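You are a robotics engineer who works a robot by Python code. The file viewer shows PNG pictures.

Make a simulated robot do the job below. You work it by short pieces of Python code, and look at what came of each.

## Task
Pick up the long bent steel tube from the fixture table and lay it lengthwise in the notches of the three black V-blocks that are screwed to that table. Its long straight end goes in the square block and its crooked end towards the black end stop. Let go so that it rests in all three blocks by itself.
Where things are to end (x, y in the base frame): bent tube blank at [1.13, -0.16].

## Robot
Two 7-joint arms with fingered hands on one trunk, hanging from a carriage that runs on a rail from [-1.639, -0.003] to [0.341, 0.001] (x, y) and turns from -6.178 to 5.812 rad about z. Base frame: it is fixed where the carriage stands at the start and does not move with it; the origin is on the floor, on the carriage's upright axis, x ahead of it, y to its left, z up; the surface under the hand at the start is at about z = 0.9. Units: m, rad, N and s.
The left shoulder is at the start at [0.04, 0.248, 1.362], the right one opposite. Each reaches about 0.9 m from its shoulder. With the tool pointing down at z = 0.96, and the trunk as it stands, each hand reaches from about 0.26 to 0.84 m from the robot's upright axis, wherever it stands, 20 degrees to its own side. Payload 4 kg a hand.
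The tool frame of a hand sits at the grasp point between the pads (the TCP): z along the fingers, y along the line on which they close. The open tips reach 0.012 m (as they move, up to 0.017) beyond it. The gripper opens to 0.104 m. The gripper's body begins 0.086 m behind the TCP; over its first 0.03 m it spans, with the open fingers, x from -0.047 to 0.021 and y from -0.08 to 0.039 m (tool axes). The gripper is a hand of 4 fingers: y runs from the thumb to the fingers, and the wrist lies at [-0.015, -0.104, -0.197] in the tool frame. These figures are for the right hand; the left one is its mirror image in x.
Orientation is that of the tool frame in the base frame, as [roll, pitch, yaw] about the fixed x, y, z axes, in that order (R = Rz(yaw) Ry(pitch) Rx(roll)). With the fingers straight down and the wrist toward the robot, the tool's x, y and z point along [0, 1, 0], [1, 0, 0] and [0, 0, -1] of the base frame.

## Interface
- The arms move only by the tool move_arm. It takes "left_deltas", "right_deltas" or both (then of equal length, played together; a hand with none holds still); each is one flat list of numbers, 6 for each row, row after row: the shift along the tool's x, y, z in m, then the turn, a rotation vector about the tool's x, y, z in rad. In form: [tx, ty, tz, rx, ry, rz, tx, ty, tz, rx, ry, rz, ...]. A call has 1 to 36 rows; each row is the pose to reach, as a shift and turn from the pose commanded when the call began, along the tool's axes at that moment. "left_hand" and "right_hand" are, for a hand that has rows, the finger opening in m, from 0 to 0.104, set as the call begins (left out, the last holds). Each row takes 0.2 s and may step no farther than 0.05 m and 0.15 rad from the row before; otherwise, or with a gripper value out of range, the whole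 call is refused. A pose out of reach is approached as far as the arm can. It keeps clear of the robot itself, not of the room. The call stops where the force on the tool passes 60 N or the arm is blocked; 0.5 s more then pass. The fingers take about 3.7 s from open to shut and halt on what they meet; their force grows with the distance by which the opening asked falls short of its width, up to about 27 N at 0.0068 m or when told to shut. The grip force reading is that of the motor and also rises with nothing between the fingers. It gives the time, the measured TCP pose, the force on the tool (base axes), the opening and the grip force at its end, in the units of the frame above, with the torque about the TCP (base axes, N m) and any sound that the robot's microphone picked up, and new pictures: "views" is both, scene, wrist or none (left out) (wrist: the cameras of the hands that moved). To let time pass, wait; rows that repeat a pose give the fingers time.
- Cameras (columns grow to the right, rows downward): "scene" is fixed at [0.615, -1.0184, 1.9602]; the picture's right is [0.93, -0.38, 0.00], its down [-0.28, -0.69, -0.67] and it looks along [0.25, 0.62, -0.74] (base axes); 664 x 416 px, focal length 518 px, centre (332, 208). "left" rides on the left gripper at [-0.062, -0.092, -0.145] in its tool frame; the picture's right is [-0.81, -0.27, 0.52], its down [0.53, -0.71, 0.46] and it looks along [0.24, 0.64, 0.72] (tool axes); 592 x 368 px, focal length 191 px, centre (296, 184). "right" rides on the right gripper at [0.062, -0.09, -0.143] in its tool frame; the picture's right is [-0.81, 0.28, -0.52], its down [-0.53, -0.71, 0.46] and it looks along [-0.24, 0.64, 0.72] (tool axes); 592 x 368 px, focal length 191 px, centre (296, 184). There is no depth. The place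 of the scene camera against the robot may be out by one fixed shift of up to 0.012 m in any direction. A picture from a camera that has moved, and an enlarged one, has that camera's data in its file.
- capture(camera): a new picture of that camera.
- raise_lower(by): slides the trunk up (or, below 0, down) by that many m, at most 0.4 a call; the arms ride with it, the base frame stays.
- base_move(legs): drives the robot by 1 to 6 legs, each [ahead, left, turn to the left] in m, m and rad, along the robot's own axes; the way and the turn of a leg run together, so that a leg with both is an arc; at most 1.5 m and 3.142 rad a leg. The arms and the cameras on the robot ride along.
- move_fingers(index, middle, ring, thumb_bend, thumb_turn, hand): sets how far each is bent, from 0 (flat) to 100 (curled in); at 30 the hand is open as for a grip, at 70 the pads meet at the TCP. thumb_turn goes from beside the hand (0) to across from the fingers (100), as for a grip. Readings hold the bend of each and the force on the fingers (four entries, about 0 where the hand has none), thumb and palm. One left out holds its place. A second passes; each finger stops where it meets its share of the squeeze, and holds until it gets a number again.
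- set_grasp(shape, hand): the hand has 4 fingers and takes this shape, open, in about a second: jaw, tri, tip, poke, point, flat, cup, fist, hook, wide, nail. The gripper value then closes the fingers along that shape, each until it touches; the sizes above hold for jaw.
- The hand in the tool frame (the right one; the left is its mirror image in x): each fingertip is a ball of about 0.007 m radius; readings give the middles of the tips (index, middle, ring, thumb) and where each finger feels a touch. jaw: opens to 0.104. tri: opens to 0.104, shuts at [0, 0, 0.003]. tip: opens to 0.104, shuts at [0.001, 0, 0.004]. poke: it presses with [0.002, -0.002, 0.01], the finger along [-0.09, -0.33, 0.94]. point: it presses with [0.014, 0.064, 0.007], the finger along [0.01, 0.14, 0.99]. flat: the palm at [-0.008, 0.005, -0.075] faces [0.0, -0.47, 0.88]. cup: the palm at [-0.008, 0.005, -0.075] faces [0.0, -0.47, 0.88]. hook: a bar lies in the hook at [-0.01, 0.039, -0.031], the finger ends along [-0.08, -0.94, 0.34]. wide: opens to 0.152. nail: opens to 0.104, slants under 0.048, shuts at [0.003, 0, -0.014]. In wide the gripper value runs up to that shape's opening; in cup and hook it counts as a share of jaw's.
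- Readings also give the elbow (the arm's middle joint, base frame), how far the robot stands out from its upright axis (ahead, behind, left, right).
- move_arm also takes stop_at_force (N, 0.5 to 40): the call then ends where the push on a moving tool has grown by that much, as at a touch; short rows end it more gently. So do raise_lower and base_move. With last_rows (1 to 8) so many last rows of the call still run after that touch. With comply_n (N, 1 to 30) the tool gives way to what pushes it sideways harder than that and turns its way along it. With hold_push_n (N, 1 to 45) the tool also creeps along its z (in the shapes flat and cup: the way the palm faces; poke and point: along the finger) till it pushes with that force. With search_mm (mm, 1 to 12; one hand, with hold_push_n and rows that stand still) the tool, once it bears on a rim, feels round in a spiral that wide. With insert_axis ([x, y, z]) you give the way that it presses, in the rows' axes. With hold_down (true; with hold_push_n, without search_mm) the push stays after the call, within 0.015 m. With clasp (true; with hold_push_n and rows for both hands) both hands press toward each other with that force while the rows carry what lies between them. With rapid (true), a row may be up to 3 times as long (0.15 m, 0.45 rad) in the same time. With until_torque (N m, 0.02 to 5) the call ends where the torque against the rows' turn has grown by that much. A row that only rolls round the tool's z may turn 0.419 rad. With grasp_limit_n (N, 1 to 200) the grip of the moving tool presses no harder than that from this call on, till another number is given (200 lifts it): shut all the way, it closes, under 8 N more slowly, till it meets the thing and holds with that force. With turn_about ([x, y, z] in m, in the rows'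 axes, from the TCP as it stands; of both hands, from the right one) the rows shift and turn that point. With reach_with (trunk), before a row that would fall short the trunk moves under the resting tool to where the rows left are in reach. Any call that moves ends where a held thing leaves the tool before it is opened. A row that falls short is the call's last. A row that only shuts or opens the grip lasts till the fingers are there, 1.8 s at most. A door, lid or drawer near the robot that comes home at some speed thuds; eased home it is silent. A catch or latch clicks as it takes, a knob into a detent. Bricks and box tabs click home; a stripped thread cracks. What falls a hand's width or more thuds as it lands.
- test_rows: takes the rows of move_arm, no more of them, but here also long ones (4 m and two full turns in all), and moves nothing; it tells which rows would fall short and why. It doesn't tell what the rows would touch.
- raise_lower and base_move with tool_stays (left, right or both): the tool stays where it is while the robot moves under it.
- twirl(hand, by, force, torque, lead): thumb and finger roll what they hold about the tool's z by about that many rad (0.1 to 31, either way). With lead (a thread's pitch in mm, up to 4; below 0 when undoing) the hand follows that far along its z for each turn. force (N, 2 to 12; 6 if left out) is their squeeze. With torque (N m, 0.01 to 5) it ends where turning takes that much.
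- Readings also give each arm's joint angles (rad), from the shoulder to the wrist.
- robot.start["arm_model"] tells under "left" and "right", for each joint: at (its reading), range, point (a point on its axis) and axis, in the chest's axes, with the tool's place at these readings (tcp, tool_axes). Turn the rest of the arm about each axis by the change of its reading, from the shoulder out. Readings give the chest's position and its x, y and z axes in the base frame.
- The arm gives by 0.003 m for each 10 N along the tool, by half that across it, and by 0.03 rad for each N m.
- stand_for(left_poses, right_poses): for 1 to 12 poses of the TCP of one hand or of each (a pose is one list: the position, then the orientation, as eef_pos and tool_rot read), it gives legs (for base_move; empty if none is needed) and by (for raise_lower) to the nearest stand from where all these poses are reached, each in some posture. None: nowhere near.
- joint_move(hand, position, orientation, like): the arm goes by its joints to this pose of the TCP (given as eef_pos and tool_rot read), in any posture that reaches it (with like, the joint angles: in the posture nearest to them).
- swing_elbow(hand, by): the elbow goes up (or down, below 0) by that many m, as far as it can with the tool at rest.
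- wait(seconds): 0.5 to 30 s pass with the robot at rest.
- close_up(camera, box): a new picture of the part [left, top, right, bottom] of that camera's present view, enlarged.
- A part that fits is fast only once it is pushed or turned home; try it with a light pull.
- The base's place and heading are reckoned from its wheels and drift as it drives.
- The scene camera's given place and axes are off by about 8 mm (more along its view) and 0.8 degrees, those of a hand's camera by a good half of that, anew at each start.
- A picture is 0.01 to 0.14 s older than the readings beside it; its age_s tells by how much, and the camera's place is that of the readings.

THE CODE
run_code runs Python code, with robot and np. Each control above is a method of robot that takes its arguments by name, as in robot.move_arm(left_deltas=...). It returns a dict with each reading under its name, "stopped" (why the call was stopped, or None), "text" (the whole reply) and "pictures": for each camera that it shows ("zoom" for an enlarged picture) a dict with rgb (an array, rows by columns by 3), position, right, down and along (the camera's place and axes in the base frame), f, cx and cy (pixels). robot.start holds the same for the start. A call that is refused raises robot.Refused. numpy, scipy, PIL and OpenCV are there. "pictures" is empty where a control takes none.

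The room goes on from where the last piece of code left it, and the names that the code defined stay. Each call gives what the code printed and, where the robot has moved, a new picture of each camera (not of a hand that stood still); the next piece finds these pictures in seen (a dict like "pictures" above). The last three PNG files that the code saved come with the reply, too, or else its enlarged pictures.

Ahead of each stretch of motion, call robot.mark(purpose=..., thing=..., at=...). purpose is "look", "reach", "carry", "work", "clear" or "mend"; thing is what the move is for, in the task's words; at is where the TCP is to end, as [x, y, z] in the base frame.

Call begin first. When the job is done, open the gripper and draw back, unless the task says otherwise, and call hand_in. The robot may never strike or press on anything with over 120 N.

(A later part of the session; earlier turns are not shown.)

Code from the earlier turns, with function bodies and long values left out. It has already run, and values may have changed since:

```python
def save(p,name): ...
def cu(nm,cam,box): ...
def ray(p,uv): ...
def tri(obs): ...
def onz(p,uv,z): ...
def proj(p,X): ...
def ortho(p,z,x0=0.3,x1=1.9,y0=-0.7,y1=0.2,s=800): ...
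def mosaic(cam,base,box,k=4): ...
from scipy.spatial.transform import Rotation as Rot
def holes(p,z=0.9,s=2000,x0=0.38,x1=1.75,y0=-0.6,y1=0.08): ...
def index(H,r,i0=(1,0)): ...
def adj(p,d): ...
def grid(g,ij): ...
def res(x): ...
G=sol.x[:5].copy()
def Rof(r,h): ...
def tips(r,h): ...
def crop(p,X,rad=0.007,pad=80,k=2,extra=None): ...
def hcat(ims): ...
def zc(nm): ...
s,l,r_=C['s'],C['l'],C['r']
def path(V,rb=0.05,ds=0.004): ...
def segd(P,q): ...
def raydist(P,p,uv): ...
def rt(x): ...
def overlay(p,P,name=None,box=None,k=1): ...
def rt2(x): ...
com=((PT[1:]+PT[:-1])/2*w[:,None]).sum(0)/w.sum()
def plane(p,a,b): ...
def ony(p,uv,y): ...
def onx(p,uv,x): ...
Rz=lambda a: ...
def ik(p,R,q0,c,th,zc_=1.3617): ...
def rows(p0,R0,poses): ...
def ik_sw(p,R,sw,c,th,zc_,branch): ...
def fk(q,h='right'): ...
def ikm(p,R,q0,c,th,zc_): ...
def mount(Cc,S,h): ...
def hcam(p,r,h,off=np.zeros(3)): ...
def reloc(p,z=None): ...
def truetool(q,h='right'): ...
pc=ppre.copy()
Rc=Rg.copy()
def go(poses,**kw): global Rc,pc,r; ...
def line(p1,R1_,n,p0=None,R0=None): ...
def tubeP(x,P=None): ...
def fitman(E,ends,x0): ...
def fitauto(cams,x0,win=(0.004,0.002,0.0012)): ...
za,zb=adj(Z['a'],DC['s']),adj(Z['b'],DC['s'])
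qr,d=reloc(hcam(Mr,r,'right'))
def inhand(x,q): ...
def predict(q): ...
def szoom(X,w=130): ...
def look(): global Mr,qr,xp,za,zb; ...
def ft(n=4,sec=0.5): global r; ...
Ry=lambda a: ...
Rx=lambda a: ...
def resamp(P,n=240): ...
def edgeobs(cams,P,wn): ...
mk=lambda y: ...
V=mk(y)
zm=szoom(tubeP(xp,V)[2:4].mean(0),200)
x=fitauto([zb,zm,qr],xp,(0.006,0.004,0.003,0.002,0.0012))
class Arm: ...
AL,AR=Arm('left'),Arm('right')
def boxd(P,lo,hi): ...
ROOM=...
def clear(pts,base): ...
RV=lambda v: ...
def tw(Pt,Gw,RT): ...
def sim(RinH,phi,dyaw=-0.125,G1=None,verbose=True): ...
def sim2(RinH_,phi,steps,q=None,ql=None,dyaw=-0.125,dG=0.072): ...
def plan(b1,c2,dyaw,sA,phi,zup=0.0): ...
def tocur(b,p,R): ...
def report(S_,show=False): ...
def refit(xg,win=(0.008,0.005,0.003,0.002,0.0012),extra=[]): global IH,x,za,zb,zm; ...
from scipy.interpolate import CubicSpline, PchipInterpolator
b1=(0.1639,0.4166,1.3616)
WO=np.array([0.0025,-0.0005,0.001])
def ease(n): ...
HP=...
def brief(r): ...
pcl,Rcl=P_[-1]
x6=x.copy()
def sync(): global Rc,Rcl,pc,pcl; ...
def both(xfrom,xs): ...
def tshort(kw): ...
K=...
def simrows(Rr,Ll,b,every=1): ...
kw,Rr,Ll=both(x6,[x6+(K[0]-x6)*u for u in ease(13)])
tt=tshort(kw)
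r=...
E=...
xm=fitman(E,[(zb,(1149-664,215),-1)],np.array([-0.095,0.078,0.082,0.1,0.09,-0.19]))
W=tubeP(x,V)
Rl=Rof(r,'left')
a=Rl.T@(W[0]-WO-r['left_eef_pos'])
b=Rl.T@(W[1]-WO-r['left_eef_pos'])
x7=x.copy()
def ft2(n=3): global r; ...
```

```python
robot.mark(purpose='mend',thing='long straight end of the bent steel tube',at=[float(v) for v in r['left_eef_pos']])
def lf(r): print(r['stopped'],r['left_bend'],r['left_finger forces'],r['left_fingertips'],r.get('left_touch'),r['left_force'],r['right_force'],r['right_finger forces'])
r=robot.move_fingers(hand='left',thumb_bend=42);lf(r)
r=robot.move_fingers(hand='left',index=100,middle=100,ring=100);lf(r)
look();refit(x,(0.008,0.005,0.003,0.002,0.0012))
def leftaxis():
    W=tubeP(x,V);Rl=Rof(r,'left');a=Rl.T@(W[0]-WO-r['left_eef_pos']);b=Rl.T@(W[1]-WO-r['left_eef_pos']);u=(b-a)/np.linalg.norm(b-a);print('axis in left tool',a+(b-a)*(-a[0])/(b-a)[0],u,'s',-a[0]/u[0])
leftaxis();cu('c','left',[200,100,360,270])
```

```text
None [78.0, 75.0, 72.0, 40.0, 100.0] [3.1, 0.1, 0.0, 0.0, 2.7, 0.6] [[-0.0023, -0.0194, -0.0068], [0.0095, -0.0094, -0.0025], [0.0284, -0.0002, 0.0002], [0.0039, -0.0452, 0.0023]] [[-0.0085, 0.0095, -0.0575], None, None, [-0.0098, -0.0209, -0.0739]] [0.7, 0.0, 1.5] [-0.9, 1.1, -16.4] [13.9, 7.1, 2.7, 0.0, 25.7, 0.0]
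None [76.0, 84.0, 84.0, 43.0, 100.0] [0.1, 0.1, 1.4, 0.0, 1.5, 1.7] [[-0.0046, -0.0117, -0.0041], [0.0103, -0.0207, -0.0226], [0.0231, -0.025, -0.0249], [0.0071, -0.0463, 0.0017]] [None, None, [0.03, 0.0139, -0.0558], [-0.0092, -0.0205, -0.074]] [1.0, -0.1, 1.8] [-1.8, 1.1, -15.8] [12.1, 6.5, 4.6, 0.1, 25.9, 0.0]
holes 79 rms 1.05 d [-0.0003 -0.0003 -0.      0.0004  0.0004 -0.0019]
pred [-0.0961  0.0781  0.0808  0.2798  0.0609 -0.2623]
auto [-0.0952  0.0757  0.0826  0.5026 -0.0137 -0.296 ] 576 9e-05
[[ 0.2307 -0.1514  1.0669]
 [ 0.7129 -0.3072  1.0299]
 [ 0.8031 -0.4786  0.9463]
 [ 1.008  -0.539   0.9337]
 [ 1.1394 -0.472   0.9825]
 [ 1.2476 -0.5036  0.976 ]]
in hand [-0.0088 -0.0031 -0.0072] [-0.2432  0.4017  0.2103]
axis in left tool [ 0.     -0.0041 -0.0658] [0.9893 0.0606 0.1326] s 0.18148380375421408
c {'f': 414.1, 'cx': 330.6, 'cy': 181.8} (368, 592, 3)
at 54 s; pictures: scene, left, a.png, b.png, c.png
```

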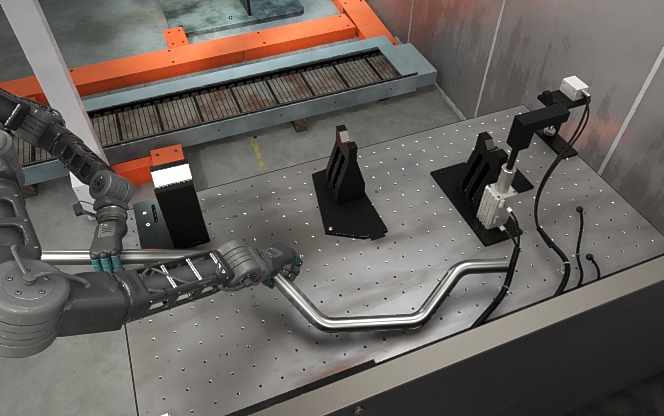

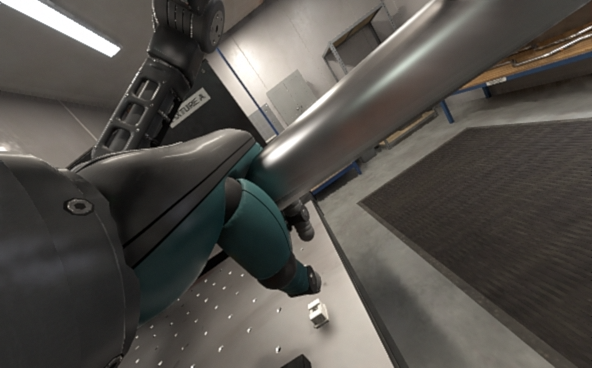

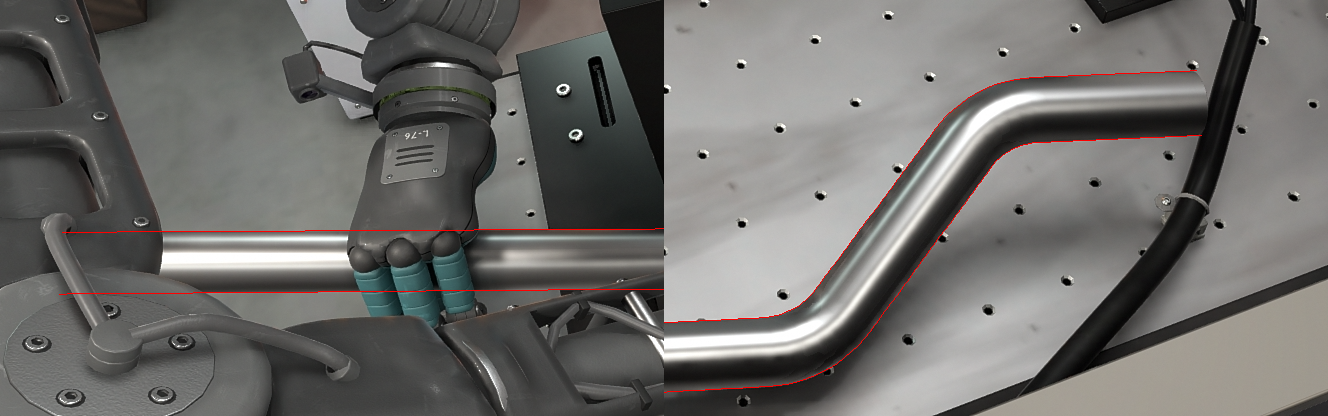

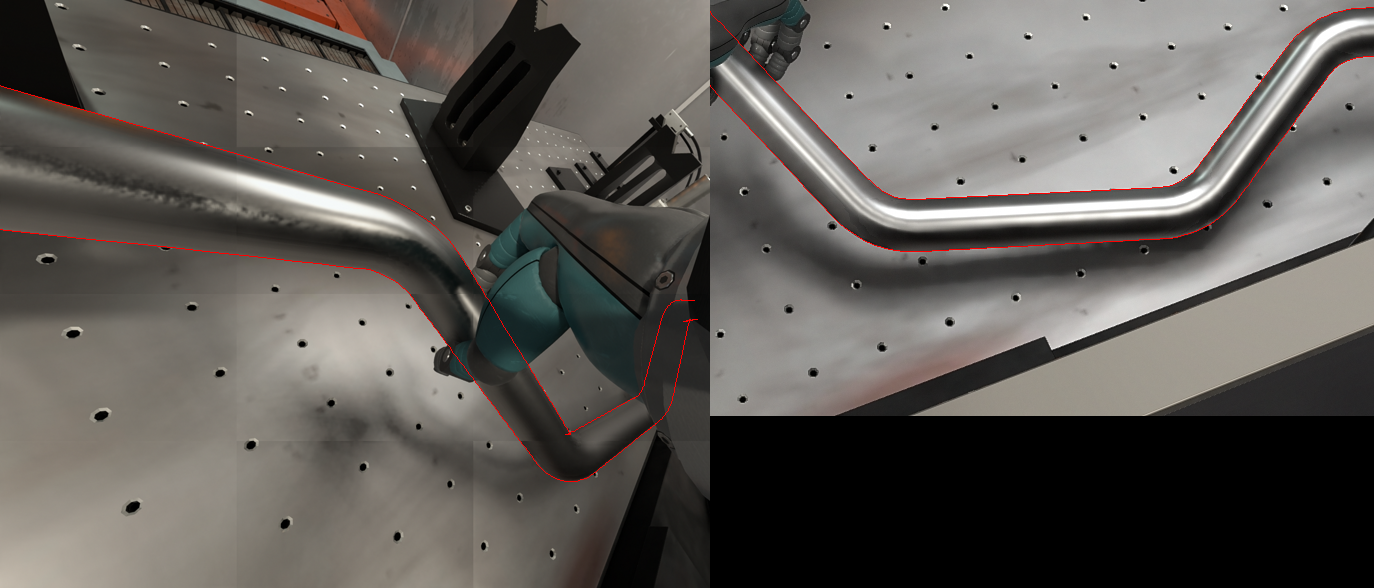

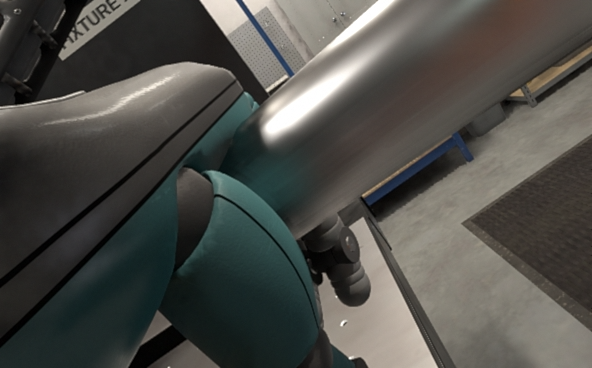

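```python
sync();x8=x.copy()
def Lpose(xx,s_,phi,seat=(-0.003,-0.065)):
    W=tubeP(xx,V);a=(W[1]-W[0])/np.linalg.norm(W[1]-W[0]);zd=np.array([0,0,-1.]);zd-=a*(zd@a);zd/=np.linalg.norm(zd)
    R=np.c_[a,np.cross(zd,a),zd]@Rx(-phi);return W[0]+a*s_-WO-R@[0,*seat],R
xa=np.r_[-0.094,0.075,0.062,Rot.from_matrix(Rz(-0.18)@Rx(0.47)).as_rotvec()]
xb=x6.copy();xb[3:]=Rot.from_matrix(Rz(-0.155)@Rx(0.2)).as_rotvec()
La=Lpose(xa,0.145,0.42);Lb=Lpose(xb,0.135,0.22)
pRb=np.array([0.7457,-0.3574,0.934]);RRb=Rot.from_euler('xyz',[2.965,-0.11,2.174]).as_matrix()
csL=CubicSpline([0,.5,1],[pcl,La[0],Lb[0]]);csLr=CubicSpline([0,.5,1],[Rot.from_matrix(R@Rcl.T).as_rotvec() for R in(Rcl,La[1],Lb[1])])
csR=CubicSpline([0,.5,1],[pc,(pc+pRb)/2*[1,1,0]+[0,0,pc[2]-0.021],pRb]);wR=Rot.from_matrix(RRb@Rc.T).as_rotvec()
U=ease(18);Ll=[(csL(u),RV(csLr(u))@Rcl) for u in U];Rr=[(csR(u),RV(wR*(1-(1-u)**2))@Rc) for u in U]
FT=np.array([[-0.005,-0.006,0],[0.01,-0.018,-0.012],[0.026,-0.02,-0.014],[0.007,-0.046,0.002],[0.03,0.01,-0.02],[0.04,-0.05,-0.09]])
for p,R in Ll[1::2]:print(p.round(3),(boxd(FT@R.T+p+WO,[0.392,-0.85,0.85],[1.75,0.075,0.903])-0.009).round(3))
simrows(Rr,Ll,b1,3);kw=dict(right_deltas=rows(pc,Rc,Rr),left_deltas=rows(pcl,Rcl,Ll));print(tshort(kw))
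print('table edge',onz(s,(478,1150),G[2]),onz(s,(520,1455),G[2]))
```

```text
[ 0.386 -0.25   0.997] [0.083 0.086 0.086 0.058 0.108 0.132]
[ 0.375 -0.254  0.99 ] [0.077 0.079 0.08  0.052 0.101 0.127]
[ 0.362 -0.259  0.978] [0.07  0.069 0.069 0.044 0.089 0.119]
[ 0.348 -0.263  0.961] [0.063 0.058 0.054 0.036 0.073 0.108]
[ 0.337 -0.265  0.941] [0.058 0.048 0.04  0.033 0.056 0.094]
[ 0.333 -0.263  0.921] [0.054 0.04  0.028 0.032 0.04  0.08 ]
[ 0.333 -0.26   0.906] [0.052 0.035 0.02  0.033 0.029 0.068]
[ 0.334 -0.257  0.896] [0.051 0.033 0.017 0.032 0.022 0.06 ]
[ 0.335 -0.255  0.889] [0.049 0.032 0.016 0.03  0.018 0.055]
[ 1.44  1.88 -1.99  1.85  1.83 -0.34 -0.5 ] [ 0.36 -0.53  1.36] [ 0.6  -0.1  -1.56  1.56  1.51 -0.69 -0.98] [0.29 0.26 1.1 ] [0.027 0.056] cam 0.098 hand 0.047
[ 1.52  1.88 -2.08  1.82  1.99 -0.33 -0.66] [ 0.36 -0.53  1.35] [ 0.61 -0.12 -1.63  1.57  1.4  -0.68 -0.87] [0.29 0.25 1.1 ] [0.024 0.075] cam 0.099 hand 0.032
[ 1.66  1.88 -2.22  1.77  2.18 -0.34 -0.85] [ 0.36 -0.53  1.34] [ 0.61 -0.15 -1.7   1.55  1.26 -0.69 -0.73] [0.3  0.24 1.1 ] [0.019 0.096] cam 0.11 hand 0.008
[ 1.77  1.87 -2.36  1.71  2.33 -0.34 -1.01] [ 0.37 -0.53  1.33] [ 0.6  -0.18 -1.74  1.51  1.14 -0.72 -0.64] [0.29 0.23 1.1 ] [0.015 0.109] cam 0.126 hand 0.004
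[ 1.76  1.83 -2.4   1.68  2.53 -0.31 -1.19] [ 0.38 -0.52  1.33] [ 0.57 -0.2  -1.76  1.48  1.07 -0.75 -0.6 ] [0.29 0.23 1.1 ] [0.012 0.105] cam 0.139 hand 0.004
[ 1.74  1.8  -2.42  1.66  2.67 -0.29 -1.31] [ 0.38 -0.52  1.33] [ 0.55 -0.2  -1.75  1.45  1.03 -0.78 -0.6 ] [0.28 0.22 1.09] [0.009 0.099] cam 0.146 hand 0.002
['every row is in reach']
table edge [ 0.3925 -0.178   0.9013] [ 0.3919 -0.3869  0.9013]
at 54 s; pictures: scene
```

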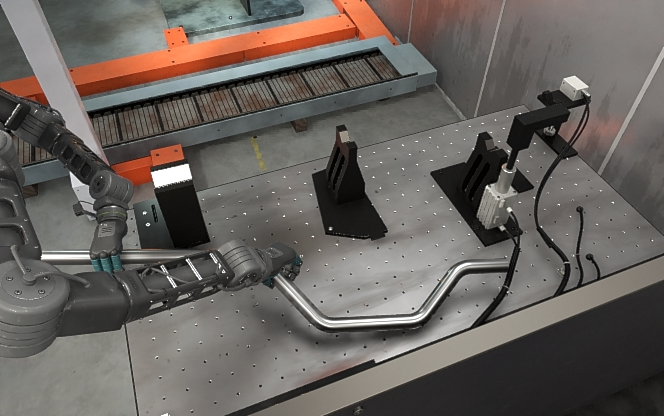

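```python
robot.mark(purpose='mend',thing='long bent steel tube',at=[float(v) for v in pRb])
r=robot.move_fingers(hand='left',index=74,middle=81,ring=80);lf(r)
r=robot.move_arm(**kw);brief(r);lf(r)
look();refit(xb,(0.008,0.005,0.003,0.002,0.0012));leftaxis();cu('c','left',[200,100,360,270])
```

```text
None [74.0, 81.0, 80.0, 41.0, 98.0] [0.0, 0.0, 0.1, 0.0, 1.0, 2.2] [[-0.0052, -0.0022, -0.0025], [0.0107, -0.0098, -0.0182], [0.0236, -0.0189, -0.0163], [0.0083, -0.0506, 0.0017]] [None, None, None, [-0.0102, -0.0205, -0.074]] [0.7, -0.2, 2.5] [-1.3, 0.1, -16.3] [9.6, 6.4, 5.4, 0.1, 24.1, 0.0]
t 60.5 stopped None
  left_eef_pos [0.3354, -0.2561, 0.8901]
  left_tool_rot [2.922, 0.001, -0.178]
  left_force [0.5, 0.2, 1.0]
  left_wrist_torque [-0.01, 0.02, -0.02]
  left_gripper_width 0.0258
  left_grip_force 0.8
  left_finger forces [0.1, 0.0, 0.0, 0.1, 0.8, 0.9]
  left_fingertips [[-0.0052, -0.0022, -0.0025], [0.0107, -0.0098, -0.0182], [0.0236, -0.0189, -0.0163], [0.0059, -0.0415, 0.0018]]
  left_touch [None, None, None, [-0.0096, -0.0211, -0.0719]]
  left_joint angles [0.52, -0.195, -1.721, 1.461, 0.993, -0.805, -0.609]
  left_elbow [0.2764, 0.2186, 1.0885]
  right_eef_pos [0.7462, -0.3598, 0.9357]
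  right_tool_rot [2.972, -0.112, 2.168]
  right_force [-0.9, -0.2, -13.0]
  right_wrist_torque [0.04, -0.07, 0.15]
  right_gripper_width 0.0154
  right_grip_force 26.6
  right_finger forces [12.2, 4.4, 4.3, 0.0, 21.1, 0.1]
  right_fingertips [[0.0037, 0.0092, 0.0022], [-0.01, 0.0089, 0.0032], [-0.0261, 0.0149, -0.0018], [0.0039, -0.0167, 0.0012]]
  right_touch [[0.0049, 0.0117, -0.007], [-0.0103, 0.0063, -0.0014], [-0.0265, 0.0113, -0.0052], [0.0034, -0.0179, -0.0104]]
  right_joint angles [1.899, 1.862, -2.503, 1.66, 2.4, -0.339, -1.098]
  right_elbow [0.3715, -0.5248, 1.3117]
  chest position [0.1645, 0.001, 1.3612]
None [74.0, 81.0, 81.0, 47.0, 100.0] [0.1, 0.0, 0.0, 0.1, 0.8, 0.9] [[-0.0052, -0.0022, -0.0025], [0.0107, -0.0098, -0.0182], [0.0236, -0.0189, -0.0163], [0.0059, -0.0415, 0.0018]] [None, None, None, [-0.0096, -0.0211, -0.0719]] [0.5, 0.2, 1.0] [-0.9, -0.2, -13.0] [12.2, 4.4, 4.3, 0.0, 21.1, 0.1]
holes 67 rms 1.26 d [-0.0006 -0.0007 -0.0015  0.0036  0.0015  0.0009]
pred [-0.0915  0.0695  0.0229  0.6696  0.0043 -0.3029]
auto [-0.0973  0.0711  0.0272  0.275  -0.0126 -0.1515] 293 0.0003
[[ 0.2023 -0.2212  0.9689]
 [ 0.7021 -0.3116  0.9607]
 [ 0.817  -0.483   0.9166]
 [ 1.0287 -0.515   0.9149]
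 [ 1.1484 -0.421   0.9454]
 [ 1.26   -0.4376  0.9446]]
in hand [-0.0037 -0.0063 -0.0115] [-0.0085  0.0919  0.0434]
axis in left tool [ 0.     0.006 -0.076] [ 0.9999 -0.0024  0.0149] s 0.13986011092449602
c {'f': 414.1, 'cx': 330.6, 'cy': 181.8} (368, 592, 3)
at 61 s; pictures: scene, right, left, a.png, b.png, c.png
```

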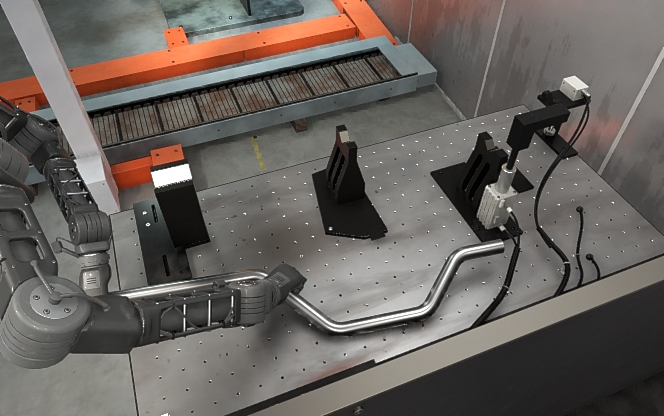

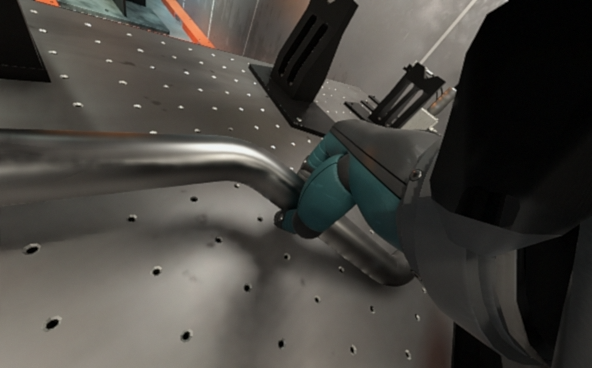

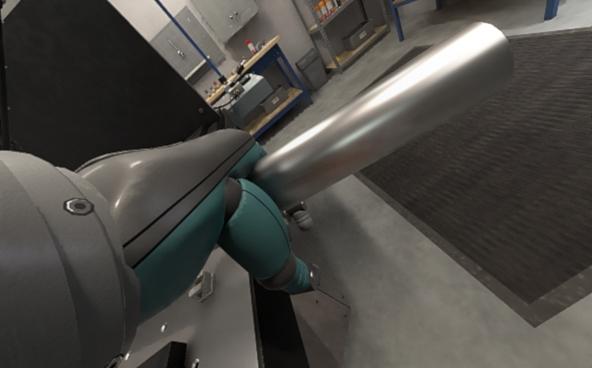

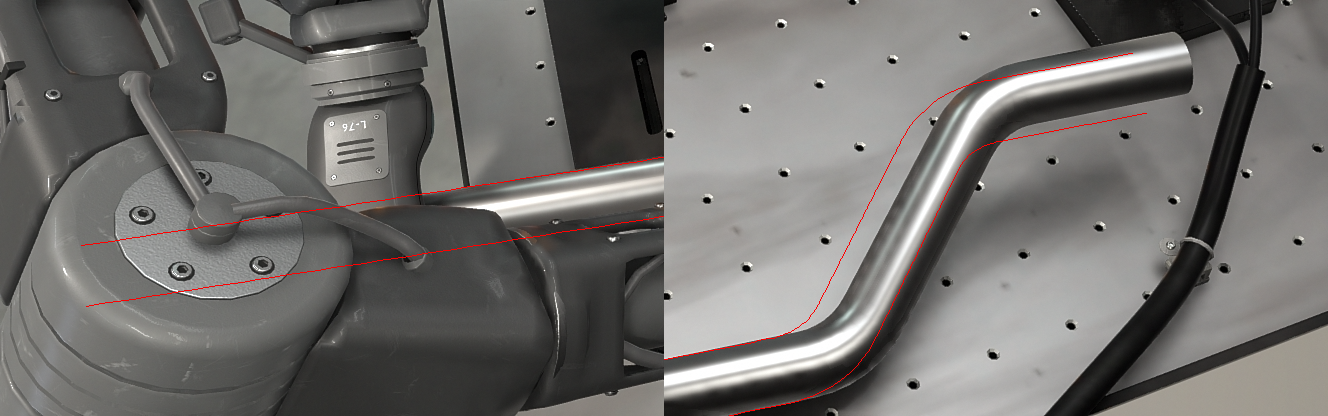

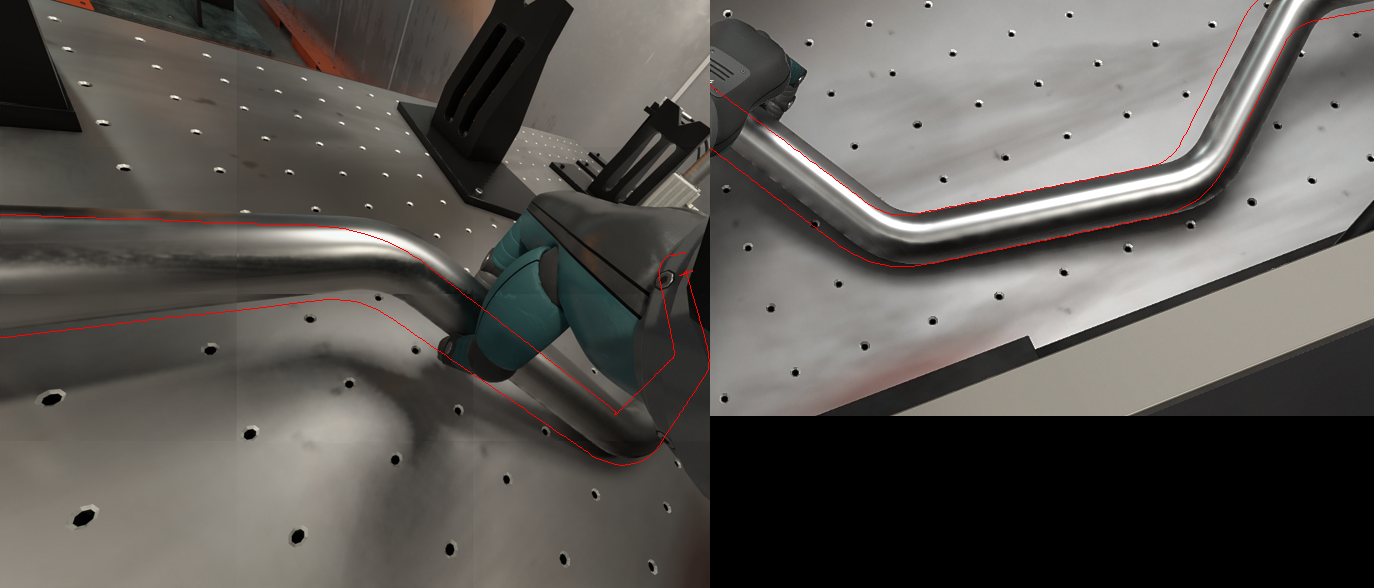

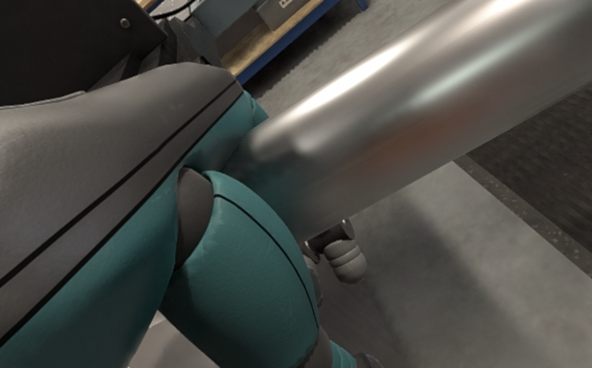

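```python
E=[(za,u) for u in[(450,190),(640,160),(560,230)]]+[(zb,(u[0]-664,u[1])) for u in[(1100,46),(1100,109),(905,200),(968,208),(720,349),(760,411)]]+[(zm,(u[0]-710,u[1])) for u in[(1000,197),(1000,250),(820,162)]]+[(qr,np.array(u)/.4) for u in[(0,205),(0,328),(200,212),(200,305),(350,289),(400,228),(630,456)]]
xm=fitman(E,[(zb,(1178-664,63),-1)],np.array([-0.085,0.072,0.03,0.3,-0.04,-0.15]))
refit(xm,(0.003,0.002,0.0012));leftaxis()
```

```text
man [-0.0874  0.0697  0.0298  0.4317 -0.1015 -0.1702] 0.0045
auto [-0.0875  0.068   0.0324  0.3804 -0.0831 -0.1664] 500 0.0001
[[ 0.2151 -0.2123  0.9494]
 [ 0.7122 -0.3155  0.969 ]
 [ 0.8265 -0.4848  0.9166]
 [ 1.037  -0.5225  0.9272]
 [ 1.156  -0.4353  0.9758]
 [ 1.267  -0.4549  0.9815]]
in hand [-0.0112  0.001  -0.0165] [-0.1288  0.1323  0.0554]
axis in left tool [ 0.     -0.0042 -0.0658] [ 0.9989  0.0347 -0.0329] s 0.12887863883894837
at 61 s; pictures: a.png, b.png
```

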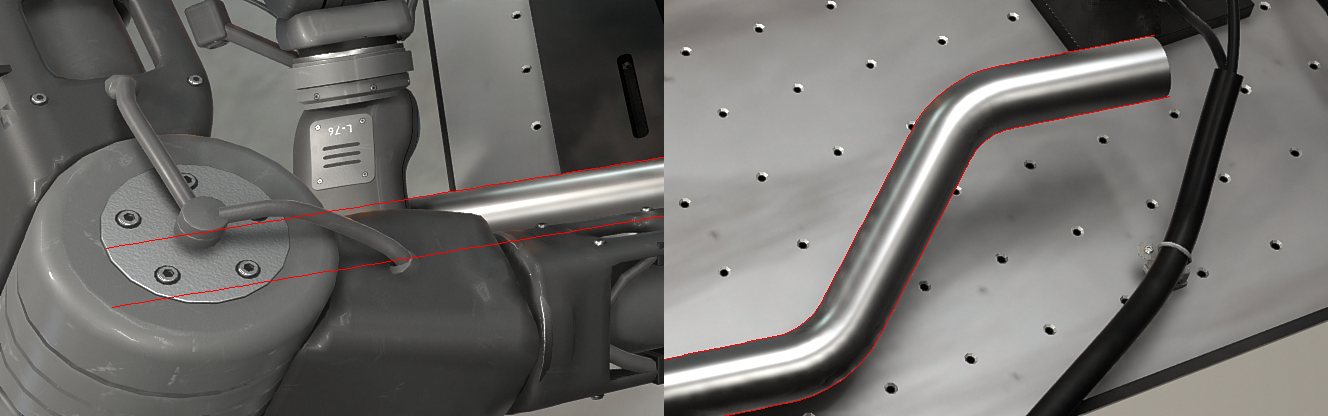

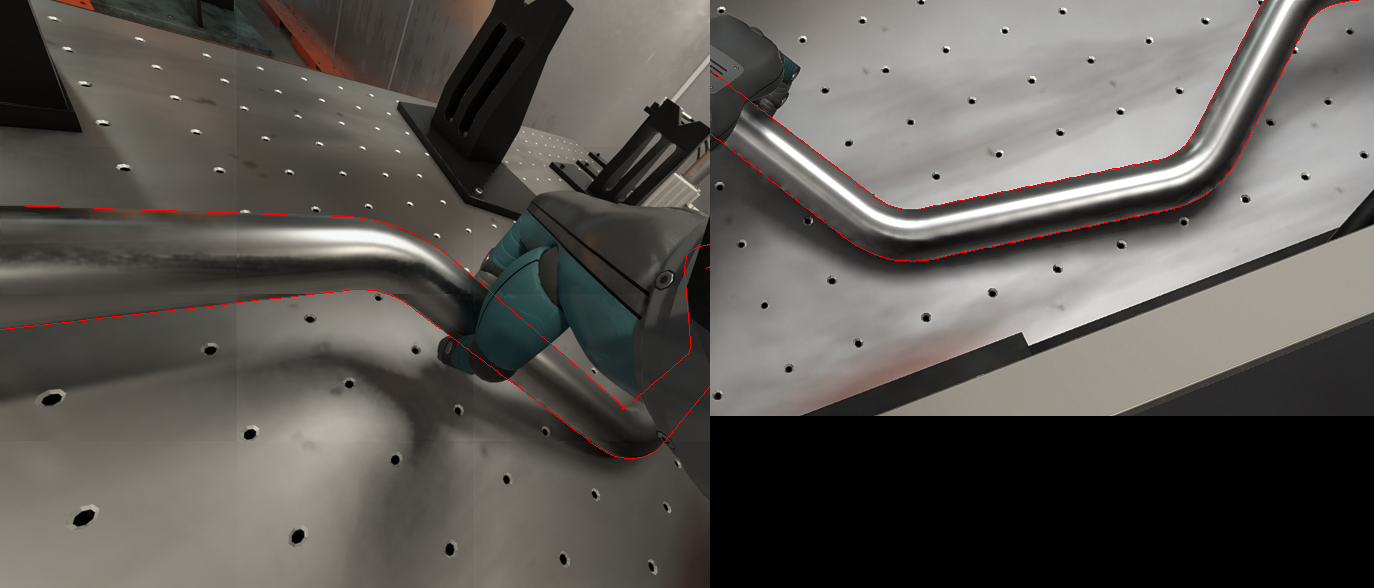

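```python
x9=x.copy()
robot.mark(purpose='mend',thing='long straight end of the bent steel tube',at=[float(v) for v in r['left_eef_pos']])
r=robot.move_fingers(hand='left',index=100,middle=100,ring=100);lf(r)
for i in range(3):
    r=robot.wait(seconds=0.8);lf(r)
    if min(r['left_finger forces'][:3])>6:break
brief(r)
look();refit(x9,(0.005,0.003,0.002,0.0012));leftaxis();cu('c','left',[200,100,360,300])
```

```text
None [82.0, 93.0, 88.0, 46.0, 100.0] [0.1, 0.1, 0.1, 0.0, 1.1, 1.2] [[-0.004, -0.015, -0.0168], [0.0092, -0.017, -0.0449], [0.0229, -0.024, -0.0389], [0.0075, -0.0369, 0.0011]] [None, None, None, [-0.0064, -0.0201, -0.0719]] [-0.1, -0.1, 0.6] [-1.2, -0.5, -13.6] [12.4, 4.3, 4.7, 0.1, 21.2, 0.0]
None [86.0, 95.0, 93.0, 50.0, 100.0] [0.0, 6.9, 0.1, 0.1, 1.2, 7.9] [[-0.0044, -0.0188, -0.0275], [0.0089, -0.0149, -0.0476], [0.0241, -0.0209, -0.0497], [0.0057, -0.0268, -0.0018]] [None, [0.0083, -0.0121, -0.0522], None, [-0.0077, -0.0195, -0.0716]] [-0.1, 0.6, 0.5] [-0.2, -0.5, -13.0] [12.4, 4.5, 5.4, 0.0, 20.7, 0.0]
None [87.0, 95.0, 94.0, 50.0, 100.0] [0.0, 6.8, 0.1, 0.1, 1.5, 8.2] [[-0.0041, -0.0175, -0.0291], [0.0089, -0.0149, -0.0476], [0.024, -0.0206, -0.0511], [0.0043, -0.026, -0.0017]] [None, [0.0091, -0.012, -0.0518], None, [-0.007, -0.0193, -0.0718]] [0.4, -0.4, 0.8] [-1.1, -0.4, -14.7] [12.4, 4.5, 5.3, 0.1, 20.4, 0.0]
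None [87.0, 95.0, 94.0, 50.0, 100.0] [0.0, 6.8, 0.0, 0.0, 1.5, 8.4] [[-0.0041, -0.0175, -0.0291], [0.0089, -0.0149, -0.0476], [0.024, -0.0206, -0.0511], [0.0043, -0.026, -0.0017]] [None, [0.0093, -0.0119, -0.0517], None, [-0.0067, -0.0187, -0.0707]] [0.4, -0.2, 1.5] [-1.5, 0.3, -13.0] [12.3, 4.3, 5.4, 0.1, 20.8, 0.1]
t 64.2 stopped None
  left_eef_pos [0.3353, -0.256, 0.8901]
  left_tool_rot [2.925, -0.001, -0.181]
  left_force [0.4, -0.2, 1.5]
  left_mean force [0.35, -0.1, 1.2]
  left_wrist_torque [-0.03, -0.09, -0.12]
  left_gripper_width 0.0148
  left_grip_force 8.0
  left_finger forces [0.0, 6.8, 0.0, 0.0, 1.5, 8.4]
  left_fingertips [[-0.0041, -0.0175, -0.0291], [0.0089, -0.0149, -0.0476], [0.024, -0.0206, -0.0511], [0.0043, -0.026, -0.0017]]
  left_touch [None, [0.0093, -0.0119, -0.0517], None, [-0.0067, -0.0187, -0.0707]]
  left_joint angles [0.52, -0.195, -1.721, 1.461, 0.991, -0.805, -0.609]
  left_elbow [0.2793, 0.2206, 1.0862]
  right_eef_pos [0.7464, -0.3593, 0.9359]
  right_tool_rot [2.971, -0.114, 2.167]
  right_force [-1.5, 0.3, -13.0]
  right_mean force [-0.43, 0.9, -13.46]
  right_wrist_torque [0.03, 0.0, 0.13]
  right_gripper_width 0.0149
  right_grip_force 27.2
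  right_finger forces [12.3, 4.3, 5.4, 0.1, 20.8, 0.1]
  right_fingertips [[0.0037, 0.0092, 0.0022], [-0.0115, 0.0088, 0.0025], [-0.0261, 0.0149, -0.0018], [0.0026, -0.0161, 0.0002]]
  right_touch [[0.0046, 0.0108, -0.0068], [-0.0117, 0.0053, -0.0019], [-0.026, 0.0108, -0.0051], [0.0031, -0.0168, -0.0102]]
  right_joint angles [1.897, 1.861, -2.501, 1.66, 2.4, -0.337, -1.094]
  right_elbow [0.3699, -0.5255, 1.312]
  chest position [0.1645, 0.0011, 1.3612]
holes 68 rms 1.17 d [-0.0005 -0.0004 -0.0015  0.002   0.0016  0.0001]
pred [-0.0872  0.0684  0.0326  0.3809 -0.0829 -0.1684]
auto [-0.0869  0.0681  0.0325  0.3774 -0.0768 -0.1627] 492 8e-05
[[ 0.215  -0.2146  0.9521]
 [ 0.7126 -0.3155  0.9692]
 [ 0.8275 -0.4844  0.9165]
 [ 1.0381 -0.5211  0.9261]
 [ 1.157  -0.4332  0.9737]
 [ 1.2681 -0.4523  0.9789]]
in hand [-0.0116  0.0011 -0.0165] [-0.1215  0.1337  0.0502]
axis in left tool [ 0.     -0.0022 -0.0674] [ 0.9993  0.0255 -0.0279] s 0.12838743360308033
c {'f': 352.0, 'cx': 325.4, 'cy': 154.6} (368, 592, 3)
at 64 s; pictures: scene, left, a.png, b.png, c.png
```

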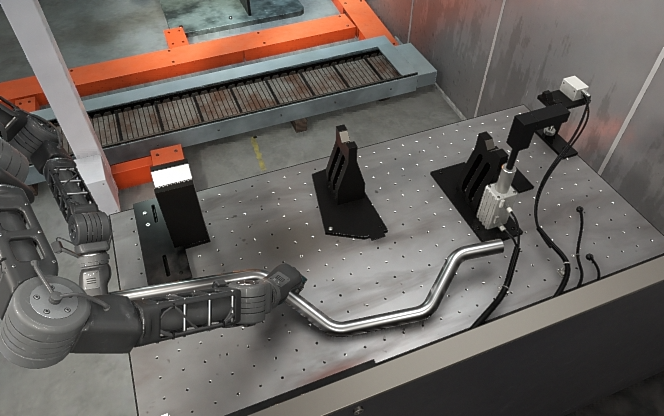

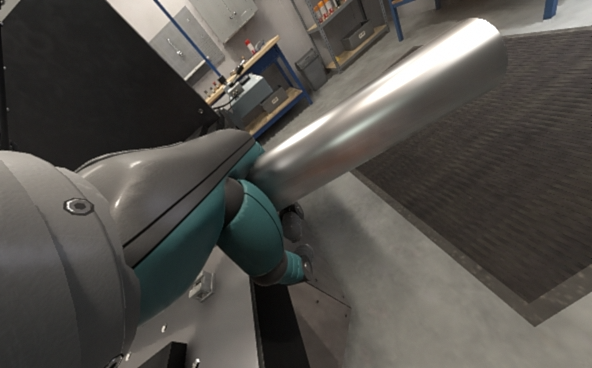

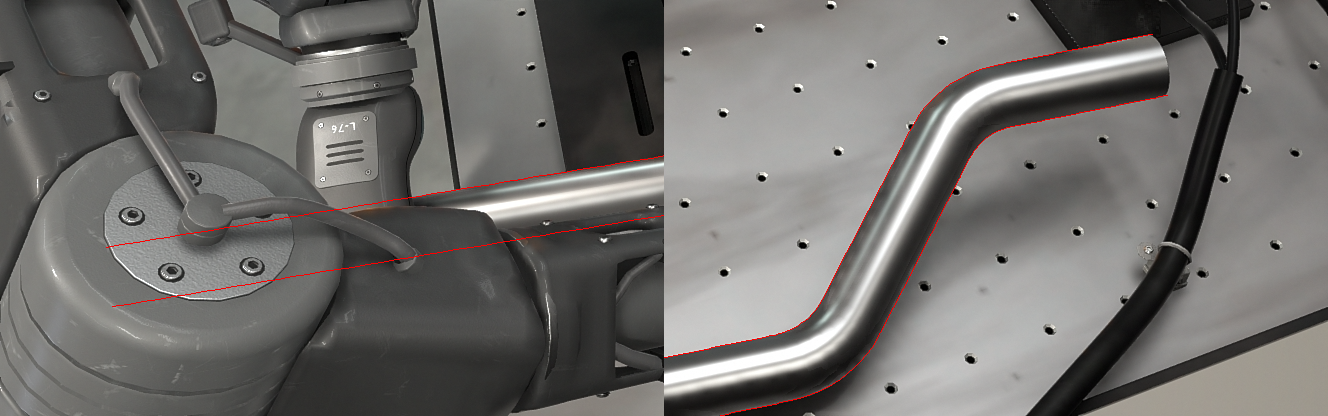

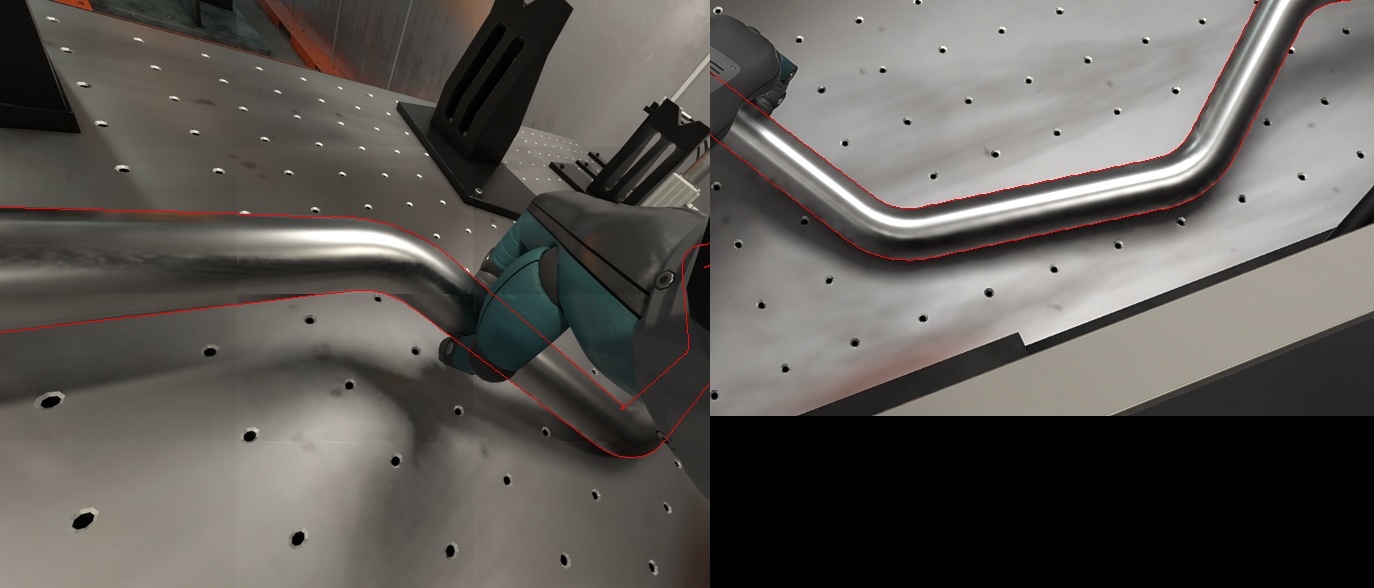

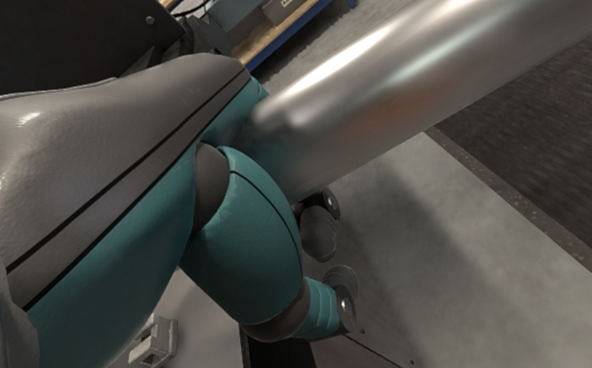

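```python
r=robot.move_fingers(hand='left',thumb_bend=100);lf(r)
for i in range(2):
    r=robot.wait(seconds=1.0);lf(r)
brief(r)
look();refit(x,(0.005,0.003,0.002,0.0012));leftaxis();cu('c','left',[200,100,360,300])
```

```text
None [90.0, 95.0, 95.0, 48.0, 100.0] [0.0, 6.3, 8.3, 0.0, 9.9, 22.9] [[-0.0043, -0.0169, -0.0391], [0.0093, -0.0144, -0.0488], [0.0229, -0.0175, -0.0529], [0.0055, -0.0158, -0.0004]] [None, [0.0091, -0.0114, -0.0516], [0.0239, -0.0149, -0.0566], [-0.0061, -0.018, -0.0705]] [0.0, -1.1, 2.0] [-0.2, 0.8, -13.9] [12.4, 4.4, 5.5, 0.0, 20.6, 0.0]
None [91.0, 95.0, 95.0, 51.0, 100.0] [0.0, 6.5, 8.4, 0.0, 9.0, 22.3] [[-0.0042, -0.0156, -0.0392], [0.0093, -0.0144, -0.0488], [0.0229, -0.0175, -0.0529], [0.0055, -0.0158, -0.0004]] [None, [0.0089, -0.0109, -0.052], [0.0239, -0.0143, -0.055], [-0.006, -0.0183, -0.0716]] [0.1, -1.2, 1.3] [-0.7, 0.5, -14.9] [12.4, 4.4, 5.5, 0.0, 20.6, 0.0]
None [91.0, 95.0, 95.0, 52.0, 100.0] [0.0, 6.5, 8.5, 0.0, 8.8, 21.9] [[-0.0042, -0.0156, -0.0392], [0.0093, -0.0144, -0.0488], [0.0229, -0.0175, -0.0529], [0.0055, -0.0158, -0.0004]] [None, [0.0094, -0.011, -0.0524], [0.0238, -0.015, -0.0561], [-0.0056, -0.0177, -0.0715]] [-0.2, 0.1, 1.4] [-1.3, 0.6, -12.8] [12.3, 4.4, 5.5, 0.1, 20.7, 0.0]
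t 67.1 stopped None
  left_eef_pos [0.3351, -0.256, 0.8902]
  left_tool_rot [2.928, -0.002, -0.187]
  left_force [-0.2, 0.1, 1.4]
  left_mean force [0.11, -0.26, 1.09]
  left_wrist_torque [0.03, -0.12, -0.32]
  left_gripper_width 0.0267
  left_grip_force 22.9
  left_finger forces [0.0, 6.5, 8.5, 0.0, 8.8, 21.9]
  left_fingertips [[-0.0042, -0.0156, -0.0392], [0.0093, -0.0144, -0.0488], [0.0229, -0.0175, -0.0529], [0.0055, -0.0158, -0.0004]]
  left_touch [None, [0.0094, -0.011, -0.0524], [0.0238, -0.015, -0.0561], [-0.0056, -0.0177, -0.0715]]
  left_joint angles [0.522, -0.197, -1.723, 1.459, 0.997, -0.806, -0.616]
  left_elbow [0.2757, 0.218, 1.0903]
  right_eef_pos [0.7464, -0.3595, 0.9357]
  right_tool_rot [2.971, -0.114, 2.167]
  right_force [-1.3, 0.6, -12.8]
  right_mean force [-0.86, 0.0, -14.25]
  right_wrist_torque [0.07, 0.0, 0.13]
  right_gripper_width 0.0149
  right_grip_force 27.0
  right_finger forces [12.3, 4.4, 5.5, 0.1, 20.7, 0.0]
  right_fingertips [[0.0037, 0.0092, 0.0022], [-0.0115, 0.0088, 0.0025], [-0.0261, 0.0149, -0.0018], [0.0026, -0.0161, 0.0002]]
  right_touch [[0.0053, 0.0115, -0.0068], [-0.0106, 0.0061, -0.002], [-0.026, 0.0127, -0.0052], [0.0026, -0.0169, -0.01]]
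  right_joint angles [1.897, 1.861, -2.503, 1.66, 2.4, -0.337, -1.094]
  right_elbow [0.3699, -0.5255, 1.312]
  chest position [0.1645, 0.0011, 1.3612]
holes 69 rms 1.17 d [-0.0006 -0.0002 -0.0013  0.0013  0.0018  0.    ]
pred [-0.087   0.068   0.0325  0.3767 -0.0767 -0.1628]
auto [-0.0869  0.0679  0.0325  0.3742 -0.0742 -0.1595] 491 9e-05
[[ 0.2144 -0.2168  0.9528]
 [ 0.7124 -0.3158  0.9691]
 [ 0.8277 -0.4845  0.9167]
 [ 1.0386 -0.5204  0.9259]
 [ 1.1573 -0.4319  0.973 ]
 [ 1.2684 -0.4506  0.9779]]
in hand [-0.0118  0.0011 -0.0165] [-0.1178  0.1334  0.047 ]
axis in left tool [ 0.     -0.0006 -0.0674] [ 0.9995  0.0154 -0.0275] s 0.12839592205284633
c {'f': 352.0, 'cx': 325.4, 'cy': 154.6} (368, 592, 3)
at 67 s; pictures: scene, left, a.png, b.png, c.png
```

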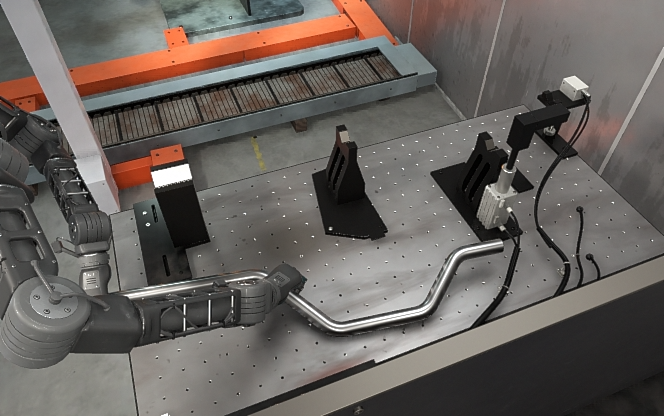

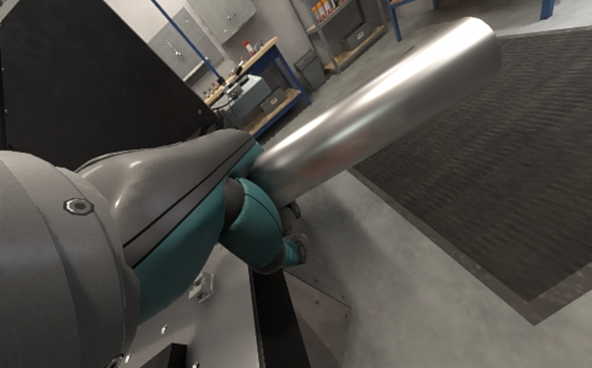

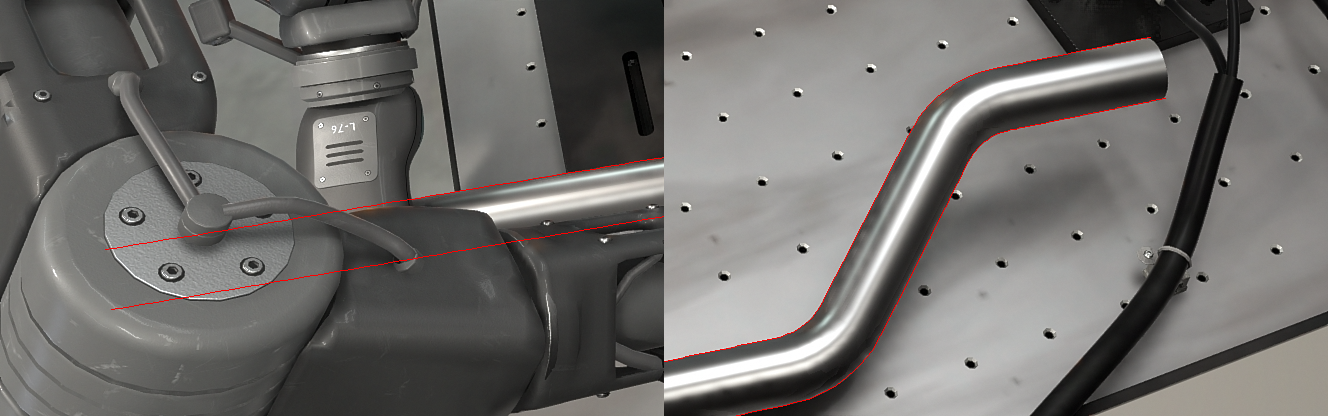

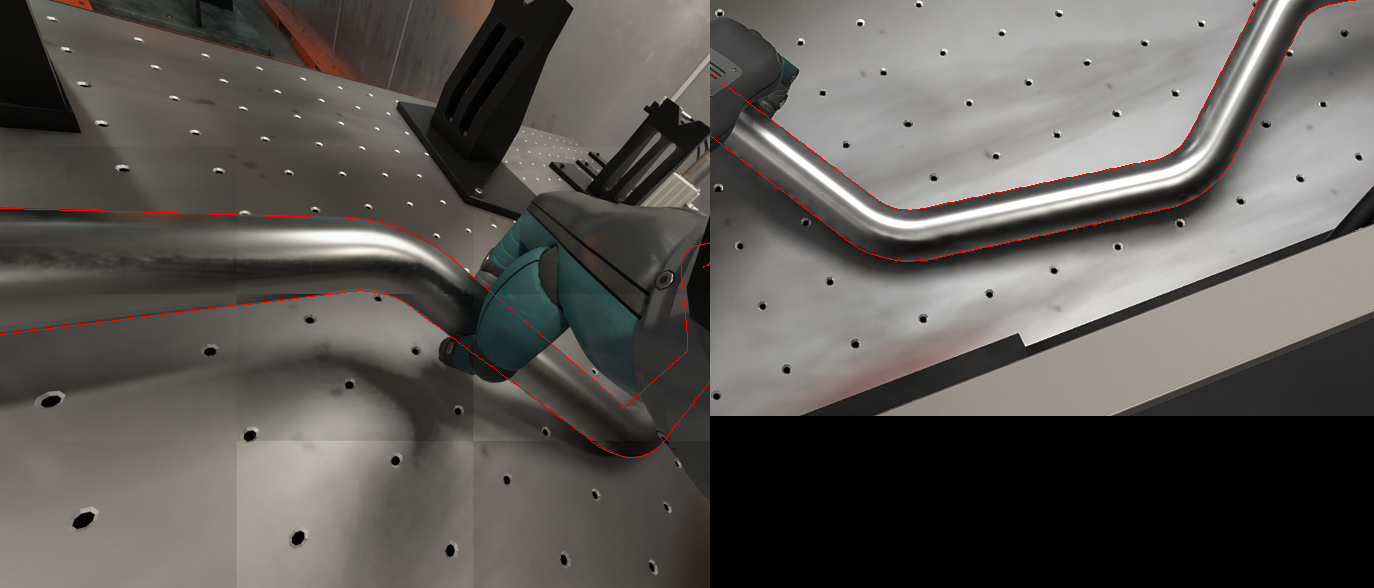

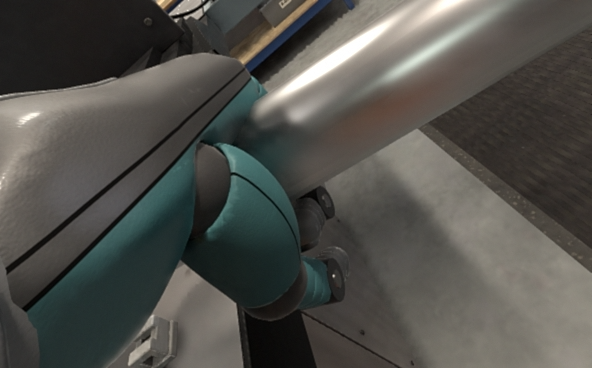

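```python
x10=x.copy()
robot.mark(purpose='carry',thing='long bent steel tube',at=[1.135,-0.131,1.09])
r=robot.raise_lower(by=0.05);brief(r)
look();refit(xp,(0.005,0.003,0.002,0.0012));leftaxis()
```

```text
t 68.3 stopped None
  left_eef_pos [0.3354, -0.2551, 0.9396]
  left_tool_rot [2.929, 0.003, -0.19]
  left_force [1.0, -1.5, 1.6]
  left_wrist_torque [0.18, -0.12, -0.34]
  left_gripper_width 0.0267
  left_grip_force 22.9
  left_finger forces [0.0, 7.0, 8.7, 0.1, 8.7, 21.9]
  left_fingertips [[-0.0042, -0.0156, -0.0392], [0.0093, -0.0144, -0.0488], [0.0229, -0.0175, -0.0529], [0.0061, -0.0153, -0.0006]]
  left_touch [None, [0.0086, -0.0115, -0.0516], [0.0243, -0.015, -0.0557], [-0.0059, -0.0173, -0.0711]]
  left_joint angles [0.525, -0.199, -1.724, 1.456, 1.007, -0.806, -0.621]
  left_elbow [0.2813, 0.2193, 1.138]
  right_eef_pos [0.7453, -0.3584, 0.9844]
  right_tool_rot [2.971, -0.114, 2.167]
  right_force [-0.2, 0.4, -15.8]
  right_wrist_torque [0.05, -0.01, 0.15]
  right_gripper_width 0.0148
  right_grip_force 27.1
  right_finger forces [11.5, 4.6, 5.9, 0.0, 19.7, 0.0]
  right_fingertips [[0.0044, 0.0086, 0.0021], [-0.0115, 0.0088, 0.0025], [-0.0271, 0.015, -0.0019], [0.0028, -0.0174, 0.0015]]
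  right_touch [[0.0047, 0.0114, -0.0074], [-0.0109, 0.0054, -0.0008], [-0.0269, 0.011, -0.0043], [0.0017, -0.0168, -0.01]]
  right_joint angles [1.901, 1.859, -2.508, 1.658, 2.412, -0.335, -1.105]
  right_elbow [0.3723, -0.526, 1.361]
  chest position [0.1631, 0.0001, 1.4113]
holes 67 rms 0.9 d [ 0.0001 -0.0012 -0.0012  0.0022  0.0026  0.0002]
pred [-0.0873  0.0681  0.0813  0.375  -0.0733 -0.1595]
auto [-0.0875  0.0683  0.0805  0.3895 -0.0799 -0.1629] 479 0.00014
[[ 0.2144 -0.2143  0.9998]
 [ 0.712  -0.3155  1.0177]
 [ 0.827  -0.4839  0.9635]
 [ 1.0376 -0.5207  0.9735]
 [ 1.1563 -0.4335  1.0226]
 [ 1.2674 -0.4526  1.028 ]]
in hand [-0.0117  0.001  -0.0157] [-0.1319  0.1407  0.0503]
axis in left tool [ 0.     -0.0021 -0.0657] [ 0.9992  0.0185 -0.0351] s 0.12932523648703534
at 68 s; pictures: scene, right, left, a.png, b.png
```

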